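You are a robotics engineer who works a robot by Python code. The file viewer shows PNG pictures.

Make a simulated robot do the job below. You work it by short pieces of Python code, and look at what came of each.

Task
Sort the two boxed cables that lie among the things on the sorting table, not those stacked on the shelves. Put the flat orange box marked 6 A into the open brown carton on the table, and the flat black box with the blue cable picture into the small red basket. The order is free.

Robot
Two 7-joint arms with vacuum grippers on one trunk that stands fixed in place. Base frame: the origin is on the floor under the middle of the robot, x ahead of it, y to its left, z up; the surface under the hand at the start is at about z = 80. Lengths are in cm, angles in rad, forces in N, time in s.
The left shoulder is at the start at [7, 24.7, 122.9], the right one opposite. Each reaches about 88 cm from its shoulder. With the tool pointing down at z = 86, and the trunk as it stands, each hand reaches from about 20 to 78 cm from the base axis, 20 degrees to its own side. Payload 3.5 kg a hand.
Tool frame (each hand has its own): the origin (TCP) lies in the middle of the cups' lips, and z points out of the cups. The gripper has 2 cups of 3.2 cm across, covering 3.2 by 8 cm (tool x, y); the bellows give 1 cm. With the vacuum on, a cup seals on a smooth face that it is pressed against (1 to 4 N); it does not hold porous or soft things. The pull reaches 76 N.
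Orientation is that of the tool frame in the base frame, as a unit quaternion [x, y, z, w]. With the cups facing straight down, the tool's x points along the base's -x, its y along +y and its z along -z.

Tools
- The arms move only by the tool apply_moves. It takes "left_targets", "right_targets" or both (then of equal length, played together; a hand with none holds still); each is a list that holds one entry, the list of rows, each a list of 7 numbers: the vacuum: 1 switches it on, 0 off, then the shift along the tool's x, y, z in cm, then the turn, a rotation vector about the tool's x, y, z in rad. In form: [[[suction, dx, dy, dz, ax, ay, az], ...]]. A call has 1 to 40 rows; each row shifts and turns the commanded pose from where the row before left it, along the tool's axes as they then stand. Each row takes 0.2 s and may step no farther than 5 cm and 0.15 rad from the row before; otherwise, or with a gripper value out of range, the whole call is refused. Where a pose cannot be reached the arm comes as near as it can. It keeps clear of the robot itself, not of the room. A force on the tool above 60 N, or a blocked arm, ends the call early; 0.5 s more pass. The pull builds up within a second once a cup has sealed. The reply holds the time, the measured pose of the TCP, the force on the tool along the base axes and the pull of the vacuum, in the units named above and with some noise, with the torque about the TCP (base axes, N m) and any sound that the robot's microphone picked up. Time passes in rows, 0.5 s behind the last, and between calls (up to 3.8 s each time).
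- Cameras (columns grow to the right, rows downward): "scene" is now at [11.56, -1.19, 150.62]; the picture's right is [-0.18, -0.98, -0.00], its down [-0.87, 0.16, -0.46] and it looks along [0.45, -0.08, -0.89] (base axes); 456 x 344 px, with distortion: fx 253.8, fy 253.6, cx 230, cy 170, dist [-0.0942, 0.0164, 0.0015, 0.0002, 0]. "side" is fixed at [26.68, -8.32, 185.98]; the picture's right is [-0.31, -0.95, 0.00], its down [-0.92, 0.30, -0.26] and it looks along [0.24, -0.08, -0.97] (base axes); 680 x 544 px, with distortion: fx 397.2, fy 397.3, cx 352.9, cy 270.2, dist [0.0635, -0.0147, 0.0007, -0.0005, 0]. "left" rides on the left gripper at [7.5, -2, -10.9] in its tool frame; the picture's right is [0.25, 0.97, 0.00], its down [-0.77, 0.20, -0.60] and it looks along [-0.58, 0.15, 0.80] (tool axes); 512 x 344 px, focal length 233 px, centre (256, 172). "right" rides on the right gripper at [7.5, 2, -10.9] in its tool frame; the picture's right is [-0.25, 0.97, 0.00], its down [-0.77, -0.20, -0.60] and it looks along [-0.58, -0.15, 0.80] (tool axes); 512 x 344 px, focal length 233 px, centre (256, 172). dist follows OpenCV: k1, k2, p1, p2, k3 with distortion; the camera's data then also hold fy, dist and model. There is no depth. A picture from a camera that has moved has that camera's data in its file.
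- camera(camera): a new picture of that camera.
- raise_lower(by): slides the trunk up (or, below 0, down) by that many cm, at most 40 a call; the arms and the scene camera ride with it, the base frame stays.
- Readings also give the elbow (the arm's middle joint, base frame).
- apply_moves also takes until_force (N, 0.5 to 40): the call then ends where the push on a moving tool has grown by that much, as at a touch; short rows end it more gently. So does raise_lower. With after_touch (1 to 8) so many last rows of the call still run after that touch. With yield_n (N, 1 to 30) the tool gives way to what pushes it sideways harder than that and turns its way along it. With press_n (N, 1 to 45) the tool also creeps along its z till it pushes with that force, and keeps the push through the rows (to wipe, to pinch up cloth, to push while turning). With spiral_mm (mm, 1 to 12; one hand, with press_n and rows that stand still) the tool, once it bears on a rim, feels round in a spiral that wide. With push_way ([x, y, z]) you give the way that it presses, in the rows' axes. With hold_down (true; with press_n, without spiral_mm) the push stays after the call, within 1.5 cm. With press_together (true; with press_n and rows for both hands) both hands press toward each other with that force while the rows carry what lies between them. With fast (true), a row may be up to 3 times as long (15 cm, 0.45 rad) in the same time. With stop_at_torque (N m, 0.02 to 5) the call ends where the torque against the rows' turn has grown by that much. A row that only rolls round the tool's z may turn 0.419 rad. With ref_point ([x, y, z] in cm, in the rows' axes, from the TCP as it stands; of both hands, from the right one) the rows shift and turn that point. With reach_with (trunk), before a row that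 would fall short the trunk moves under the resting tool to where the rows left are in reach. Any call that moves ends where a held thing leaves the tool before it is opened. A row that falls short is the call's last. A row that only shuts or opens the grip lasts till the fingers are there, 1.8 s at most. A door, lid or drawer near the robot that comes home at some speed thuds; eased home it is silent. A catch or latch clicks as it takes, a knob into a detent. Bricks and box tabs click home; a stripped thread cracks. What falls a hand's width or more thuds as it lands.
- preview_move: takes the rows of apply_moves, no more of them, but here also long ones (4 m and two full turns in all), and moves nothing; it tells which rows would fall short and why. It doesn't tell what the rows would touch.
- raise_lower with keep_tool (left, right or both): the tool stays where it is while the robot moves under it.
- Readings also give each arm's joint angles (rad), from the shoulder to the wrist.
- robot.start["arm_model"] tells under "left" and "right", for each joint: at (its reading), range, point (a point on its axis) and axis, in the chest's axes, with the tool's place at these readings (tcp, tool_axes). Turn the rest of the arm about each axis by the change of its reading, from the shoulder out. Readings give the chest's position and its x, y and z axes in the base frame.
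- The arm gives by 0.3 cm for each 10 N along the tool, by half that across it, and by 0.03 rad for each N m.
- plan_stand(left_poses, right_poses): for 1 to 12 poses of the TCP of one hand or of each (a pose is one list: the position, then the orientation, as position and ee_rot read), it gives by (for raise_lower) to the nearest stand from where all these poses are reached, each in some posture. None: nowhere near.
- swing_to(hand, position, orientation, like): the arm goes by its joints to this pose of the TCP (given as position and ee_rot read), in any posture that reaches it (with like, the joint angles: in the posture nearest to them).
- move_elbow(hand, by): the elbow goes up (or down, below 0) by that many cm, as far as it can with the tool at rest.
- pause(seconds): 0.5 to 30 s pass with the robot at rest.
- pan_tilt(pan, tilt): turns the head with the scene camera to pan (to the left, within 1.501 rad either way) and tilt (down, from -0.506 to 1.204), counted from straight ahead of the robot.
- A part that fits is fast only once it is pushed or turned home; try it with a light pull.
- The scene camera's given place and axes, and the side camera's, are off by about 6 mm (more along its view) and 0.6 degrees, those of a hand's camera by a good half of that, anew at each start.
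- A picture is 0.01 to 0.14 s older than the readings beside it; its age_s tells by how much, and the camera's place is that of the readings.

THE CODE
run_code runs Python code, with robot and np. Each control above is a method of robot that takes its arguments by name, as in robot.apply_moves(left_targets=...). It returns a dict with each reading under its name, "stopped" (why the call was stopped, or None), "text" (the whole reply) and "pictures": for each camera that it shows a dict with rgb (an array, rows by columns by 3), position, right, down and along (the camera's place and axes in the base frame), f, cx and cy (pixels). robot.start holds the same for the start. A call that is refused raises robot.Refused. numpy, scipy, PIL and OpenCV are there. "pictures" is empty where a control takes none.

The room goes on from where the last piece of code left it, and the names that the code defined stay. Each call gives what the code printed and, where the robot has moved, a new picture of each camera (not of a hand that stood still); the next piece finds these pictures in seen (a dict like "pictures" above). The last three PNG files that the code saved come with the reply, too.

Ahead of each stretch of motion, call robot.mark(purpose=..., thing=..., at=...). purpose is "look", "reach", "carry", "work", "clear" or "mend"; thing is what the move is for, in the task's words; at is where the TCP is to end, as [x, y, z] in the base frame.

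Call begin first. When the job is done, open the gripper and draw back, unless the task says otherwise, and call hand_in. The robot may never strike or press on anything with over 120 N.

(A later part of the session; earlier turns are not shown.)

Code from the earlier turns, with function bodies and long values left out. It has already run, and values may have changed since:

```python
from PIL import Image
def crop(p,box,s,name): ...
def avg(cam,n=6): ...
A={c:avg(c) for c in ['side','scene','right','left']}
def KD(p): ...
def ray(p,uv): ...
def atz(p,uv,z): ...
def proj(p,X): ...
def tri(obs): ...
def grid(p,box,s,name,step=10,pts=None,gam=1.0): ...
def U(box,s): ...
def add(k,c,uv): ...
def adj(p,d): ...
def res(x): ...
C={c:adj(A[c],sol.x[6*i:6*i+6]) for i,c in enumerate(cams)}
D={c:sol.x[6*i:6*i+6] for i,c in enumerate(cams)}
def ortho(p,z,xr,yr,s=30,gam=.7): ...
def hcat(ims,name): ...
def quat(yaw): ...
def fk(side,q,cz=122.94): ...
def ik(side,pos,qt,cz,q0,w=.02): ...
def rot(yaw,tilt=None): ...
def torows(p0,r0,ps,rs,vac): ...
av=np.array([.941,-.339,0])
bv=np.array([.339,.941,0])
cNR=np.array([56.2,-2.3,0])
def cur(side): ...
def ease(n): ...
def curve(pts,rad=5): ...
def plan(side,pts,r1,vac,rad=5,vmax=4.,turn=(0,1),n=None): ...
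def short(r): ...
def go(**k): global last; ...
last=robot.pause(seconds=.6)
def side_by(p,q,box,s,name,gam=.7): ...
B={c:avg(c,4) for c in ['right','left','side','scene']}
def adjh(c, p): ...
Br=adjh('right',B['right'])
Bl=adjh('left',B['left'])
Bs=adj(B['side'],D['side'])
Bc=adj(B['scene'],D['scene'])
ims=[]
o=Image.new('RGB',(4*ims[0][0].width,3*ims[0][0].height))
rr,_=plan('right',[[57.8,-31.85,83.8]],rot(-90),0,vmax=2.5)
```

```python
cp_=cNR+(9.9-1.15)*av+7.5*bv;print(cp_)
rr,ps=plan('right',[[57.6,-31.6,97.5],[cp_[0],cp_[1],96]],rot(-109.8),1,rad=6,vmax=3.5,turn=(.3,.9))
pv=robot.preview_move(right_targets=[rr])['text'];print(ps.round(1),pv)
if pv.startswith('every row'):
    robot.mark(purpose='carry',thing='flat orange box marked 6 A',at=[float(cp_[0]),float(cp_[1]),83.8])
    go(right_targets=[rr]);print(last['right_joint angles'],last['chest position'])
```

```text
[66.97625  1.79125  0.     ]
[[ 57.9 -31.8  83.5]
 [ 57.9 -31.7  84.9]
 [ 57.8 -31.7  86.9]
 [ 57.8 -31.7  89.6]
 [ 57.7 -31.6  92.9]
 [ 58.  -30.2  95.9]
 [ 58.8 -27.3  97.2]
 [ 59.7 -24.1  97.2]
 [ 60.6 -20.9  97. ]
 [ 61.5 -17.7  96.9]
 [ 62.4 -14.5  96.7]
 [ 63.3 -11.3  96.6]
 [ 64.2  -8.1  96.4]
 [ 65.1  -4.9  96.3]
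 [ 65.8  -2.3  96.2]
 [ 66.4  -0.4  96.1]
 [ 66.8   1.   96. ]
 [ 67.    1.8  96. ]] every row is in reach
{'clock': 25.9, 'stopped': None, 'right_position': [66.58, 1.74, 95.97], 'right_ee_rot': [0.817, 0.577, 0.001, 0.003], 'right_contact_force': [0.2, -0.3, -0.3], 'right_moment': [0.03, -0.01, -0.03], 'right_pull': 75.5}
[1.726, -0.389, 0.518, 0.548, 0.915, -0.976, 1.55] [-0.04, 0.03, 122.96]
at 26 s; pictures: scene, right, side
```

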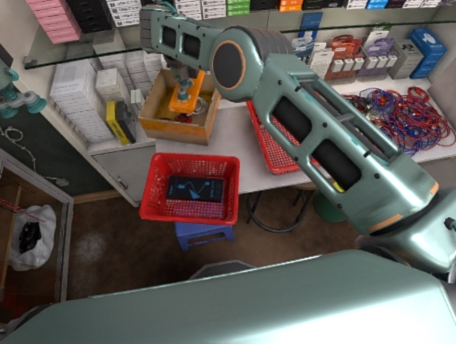

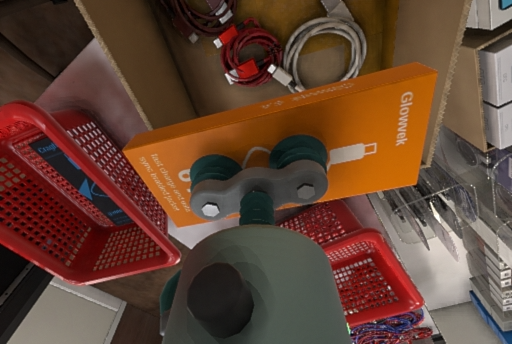

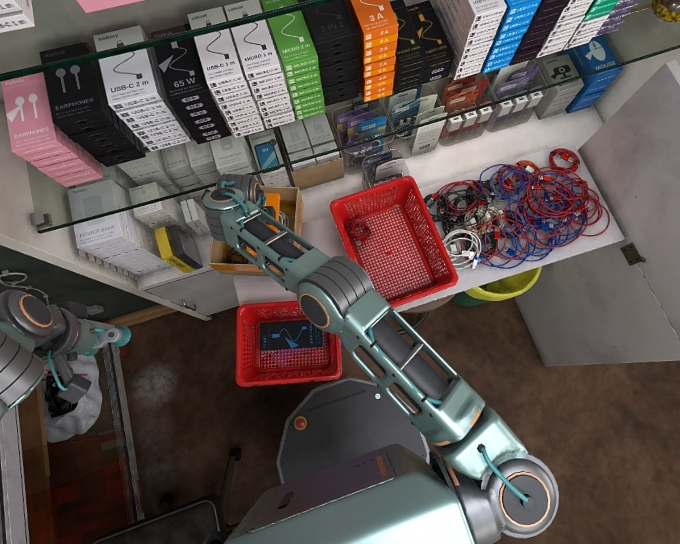

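```python
B={c:avg(c,4) for c in ['right','left','side','scene']}
Br=adjh('right',B['right']);Bl=adjh('left',B['left']);Bs=adj(B['side'],D['side']);Bc=adj(B['scene'],D['scene'])
p,r=cur('right')
def ab(X): d=np.array(X)-cNR;return np.round([d@av,d@bv],2)
for uv in [(123,150),(438,70),(417,185),(177,227)]:
    X=atz(Br,uv,p[2]+.5);print('box',X.round(1),ab(X))
for uv in [(90,20),(130,100),(150,135),(468,10),(440,110),(430,163)]:
    X=atz(Br,uv,91.1);print('rim',X.round(1),ab(X))
for uv in [(222,176),(235,174),(250,175),(260,182)]: print('wrist',atz(Bs,uv,p[2]+19).round(1))
grid(B['side'],(180,140,340,300),6,'a.png',gam=.8)
ortho(Br,82.2,(56,84),(-10,18),s=30).save('b.png')
grid(B['left'],(0,40,220,290),4,'c.png',gam=.8,step=20)
```

```text
box [61.5  7.  96.5] [ 1.85 10.57]
box [76.1  1.9 96.5] [17.32 10.74]
box [74.  -4.5 96.5] [17.48  3.96]
box [59.3  0.9 96.5] [1.84 4.11]
rim [62.6 12.9 91.1] [ 0.85 16.43]
rim [60.6  8.6 91.1] [ 0.44 11.71]
rim [59.6  5.9 91.1] [0.39 8.91]
rim [80.7  1.2 91.1] [21.87 11.56]
rim [78.4 -4.5 91.1] [21.62  5.5 ]
rim [76.9 -9.1 91.1] [21.82  0.63]
wrist [ 70.6   4.2 115. ]
wrist [ 70.3   1.7 115. ]
wrist [ 69.2  -1.  115. ]
wrist [ 67.2  -2.5 115. ]
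at 26 s; pictures: a.png, b.png, c.png
```

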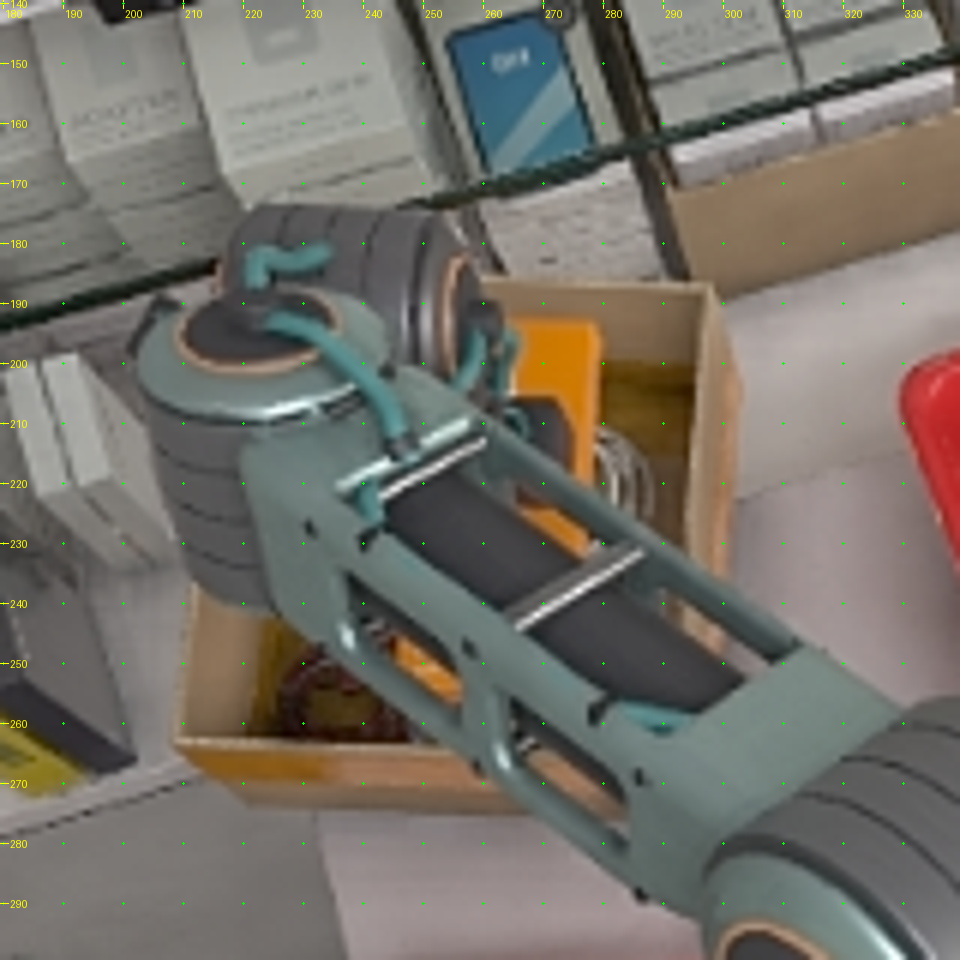

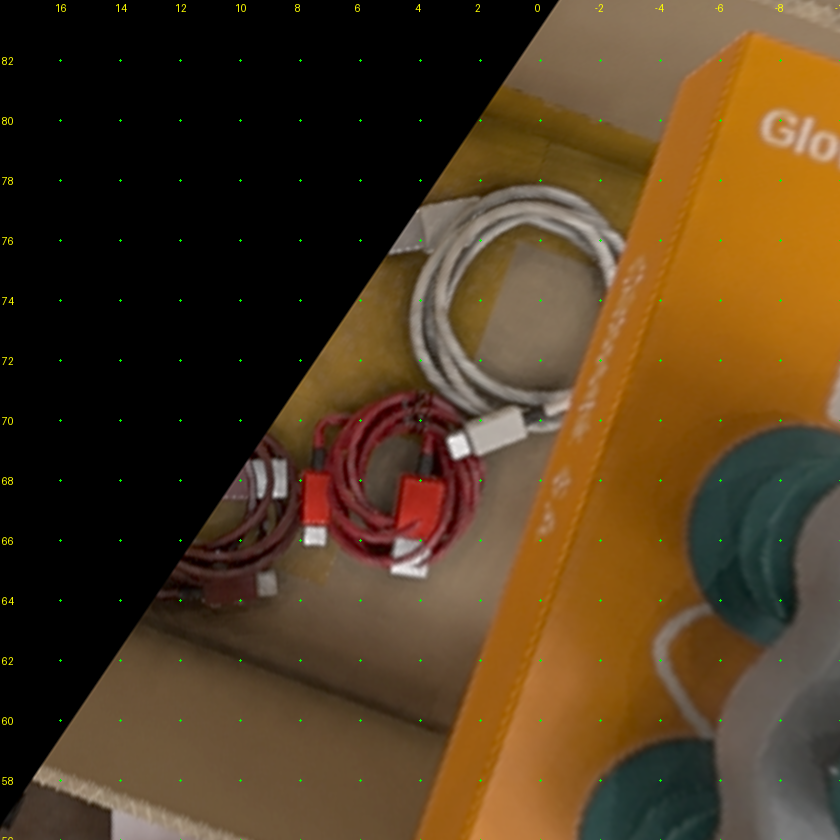

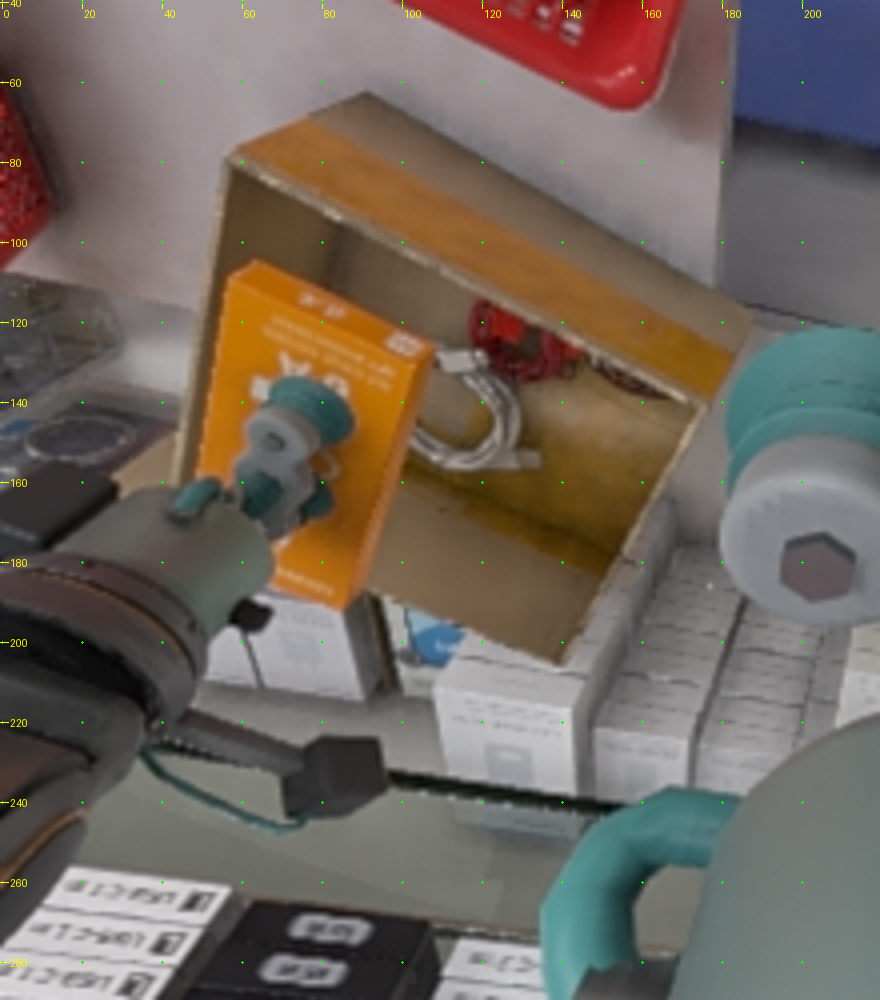

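```python
last=robot.raise_lower(by=-10.5,until_force=6);short(last)
if last['stopped'] is None:
    rows=[[1,0,0,.2,0,0,0]]*18
    pv=robot.preview_move(right_targets=[rows])['text'];print(pv)
    if pv.startswith('every row'): go(right_targets=[rows],until_force=2.5)
```

```text
{'clock': 33.0, 'stopped': None, 'right_position': [66.67, 1.76, 85.46], 'right_ee_rot': [0.817, 0.577, 0.001, 0.003], 'right_contact_force': [0.2, 0.9, -1.3], 'right_moment': [0.02, 0.03, 0.06], 'right_pull': 75.6}
every row is in reach
{'clock': 35.2, 'stopped': "stopped in row 8 (right hand): the force on the tool changed by as much as was asked; the commanded pose now lies on the row's line, as far along as the tool got", 'right_position': [66.62, 1.78, 84.1], 'right_ee_rot': [0.817, 0.577, 0.002, 0.003], 'right_contact_force': [0.2, 0.2, 0.2], 'right_moment': [0.02, -0.01, -0.04], 'right_pull': 75.3}
stopped in row 8 (right hand): the force on the tool changed by as much as was asked; the commanded pose now lies on the row's line, as far along as the tool got
at 35 s; pictures: scene, right, left, side
```

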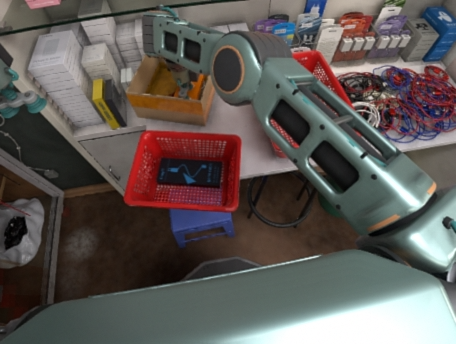

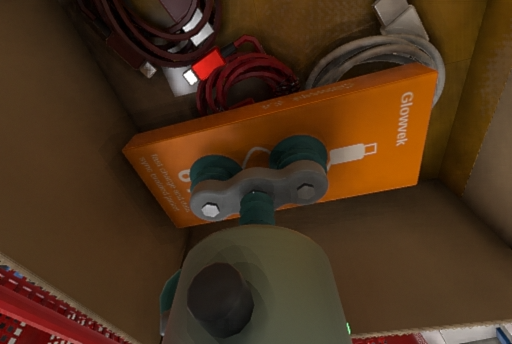

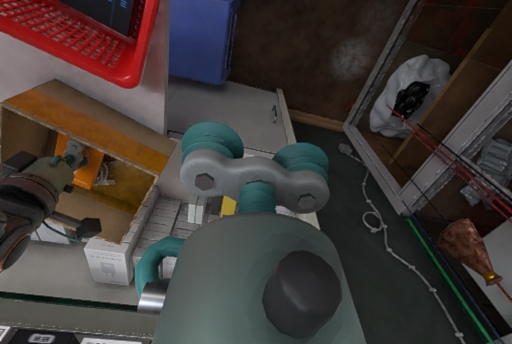

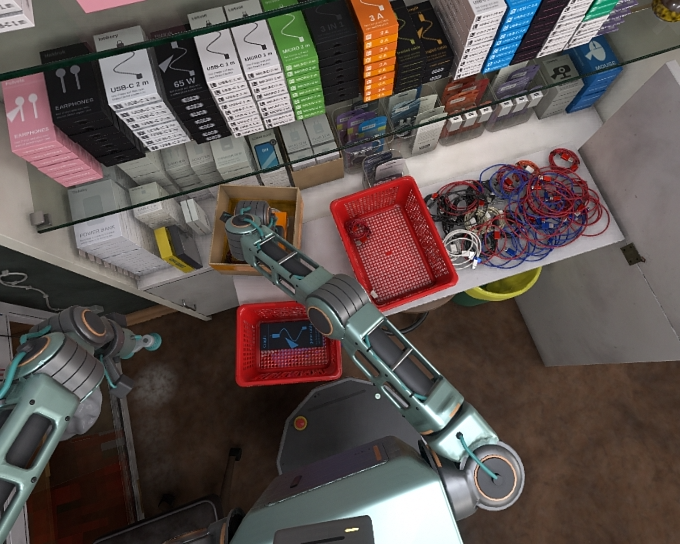

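```python
robot.mark(purpose='clear',thing='flat orange box marked 6 A',at=[54,-14,104])
go(right_targets=[[[0,0,0,0,0,0,0]]*2])
if last['right_pull']<1:
    rr,ps=plan('right',[[65.6,1.4,98],[54,-14,104]],rot(-90),0,rad=5,vmax=3.5,turn=(.4,1))
    pv=robot.preview_move(right_targets=[rr])['text'];print(ps.round(1),pv)
    if pv.startswith('every row'): go(right_targets=[rr])
```

```text
{'clock': 36.0, 'stopped': None, 'right_position': [66.64, 1.79, 84.1], 'right_ee_rot': [0.817, 0.577, 0.002, 0.003], 'right_contact_force': [-0.2, 0.4, 0.1], 'right_moment': [0.01, -0.03, 0.0], 'right_pull': 0.0}
[[ 66.6   1.8  85. ]
 [ 66.4   1.7  86.7]
 [ 66.3   1.6  89.3]
 [ 66.    1.6  92.5]
 [ 65.5   1.1  95.6]
 [ 64.3  -0.4  98.2]
 [ 62.5  -2.7  99.6]
 [ 60.7  -5.1 100.5]
 [ 58.8  -7.6 101.5]
 [ 57.  -10.  102.5]
 [ 55.5 -12.  103.2]
 [ 54.5 -13.3 103.7]
 [ 54.  -14.  104. ]] every row is in reach
{'clock': 39.0, 'stopped': None, 'right_position': [53.93, -14.09, 104.12], 'right_ee_rot': [0.708, 0.706, 0.002, -0.002], 'right_contact_force': [-0.2, 0.7, -0.9], 'right_moment': [-0.03, -0.01, -0.01], 'right_pull': 0.0}
at 39 s; pictures: scene, right, side
```

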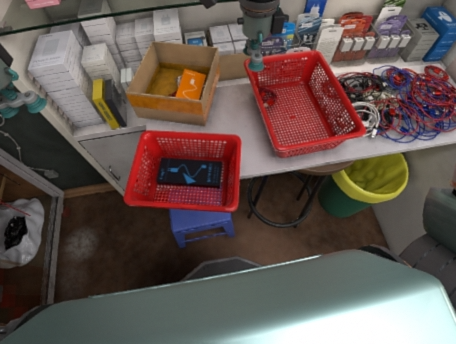

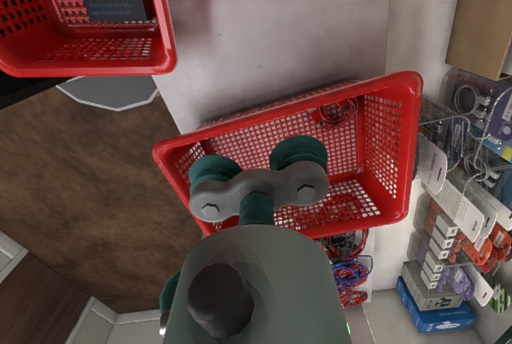

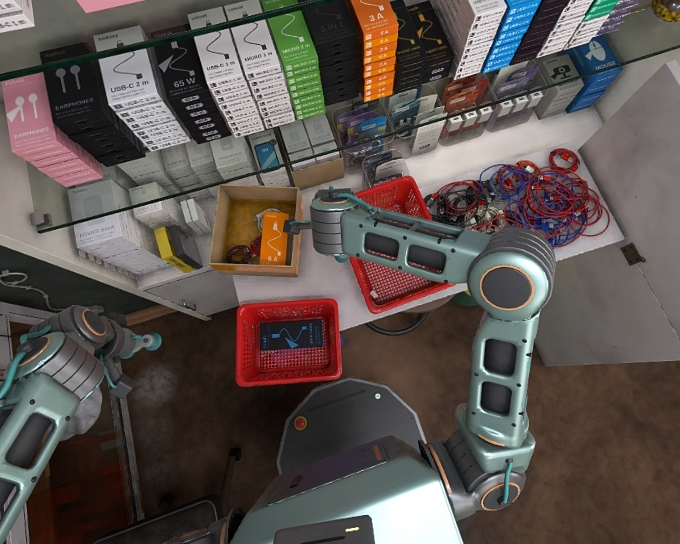

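```python
E={c:avg(c,4) for c in ['side','left']}
side_by(A['side'],E['side'],(200,170,470,400),2.8,'a.png',gam=.8)
Image.fromarray(np.clip(np.abs(A['side']['rgb'].astype(int)-E['side']['rgb'])*3,0,255).astype(np.uint8)).resize((1020,816)).save('b.png')
grid(E['left'],(0,60,220,280),4,'c.png',gam=.7,step=20)
```

```text
at 39 s; pictures: a.png, b.png, c.png
```

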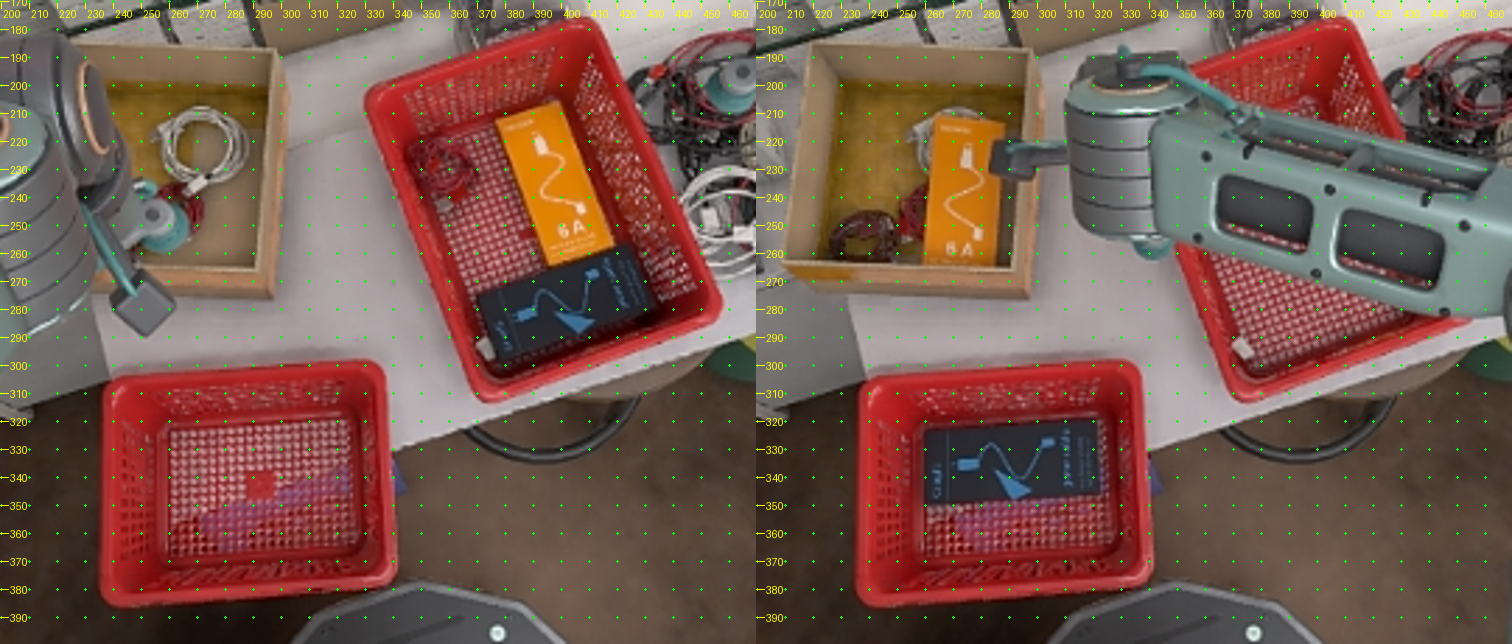

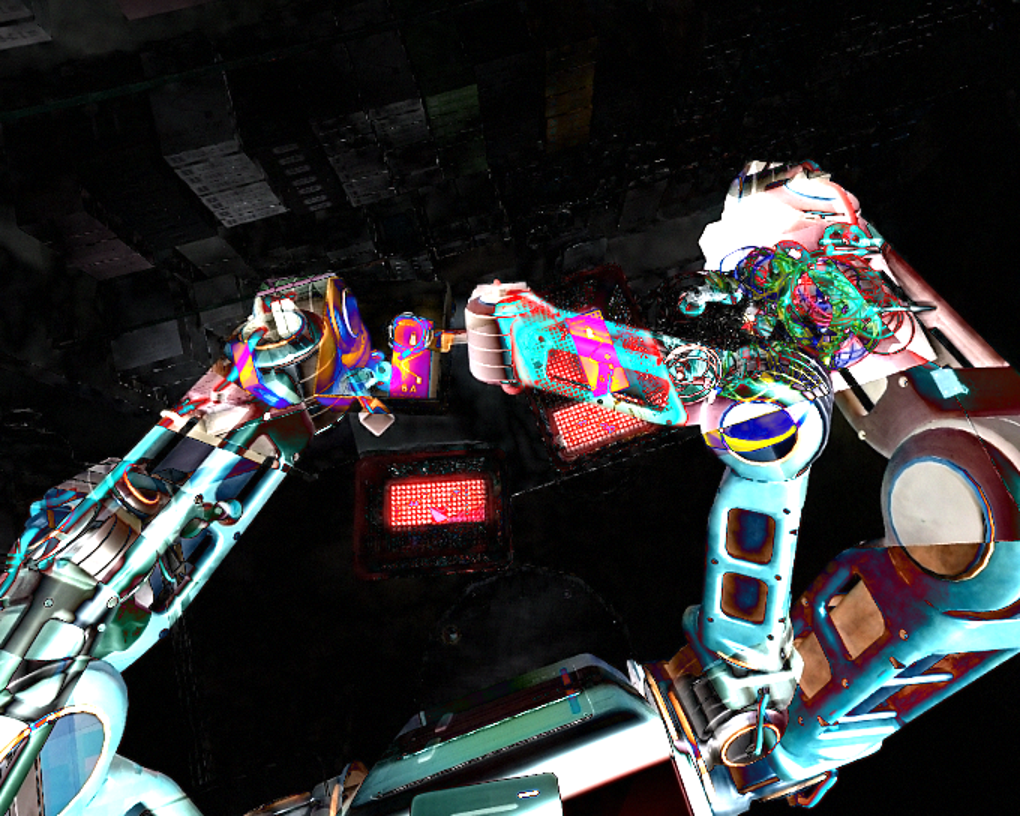

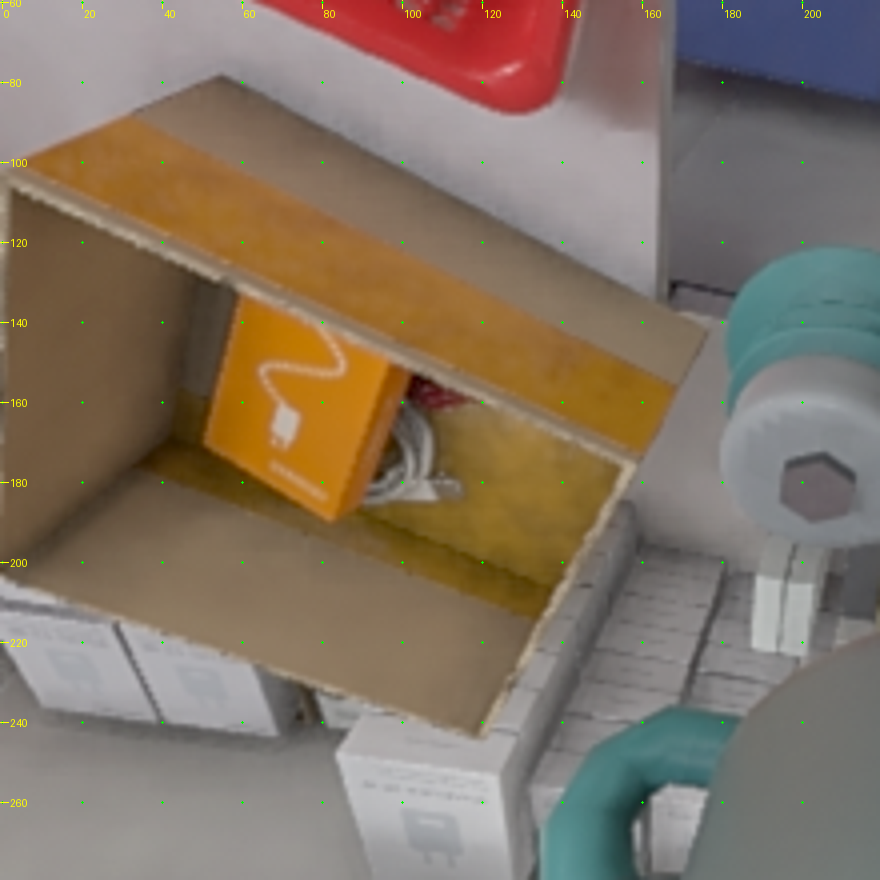

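Request:
hand_in()

```text
Handed in.
```

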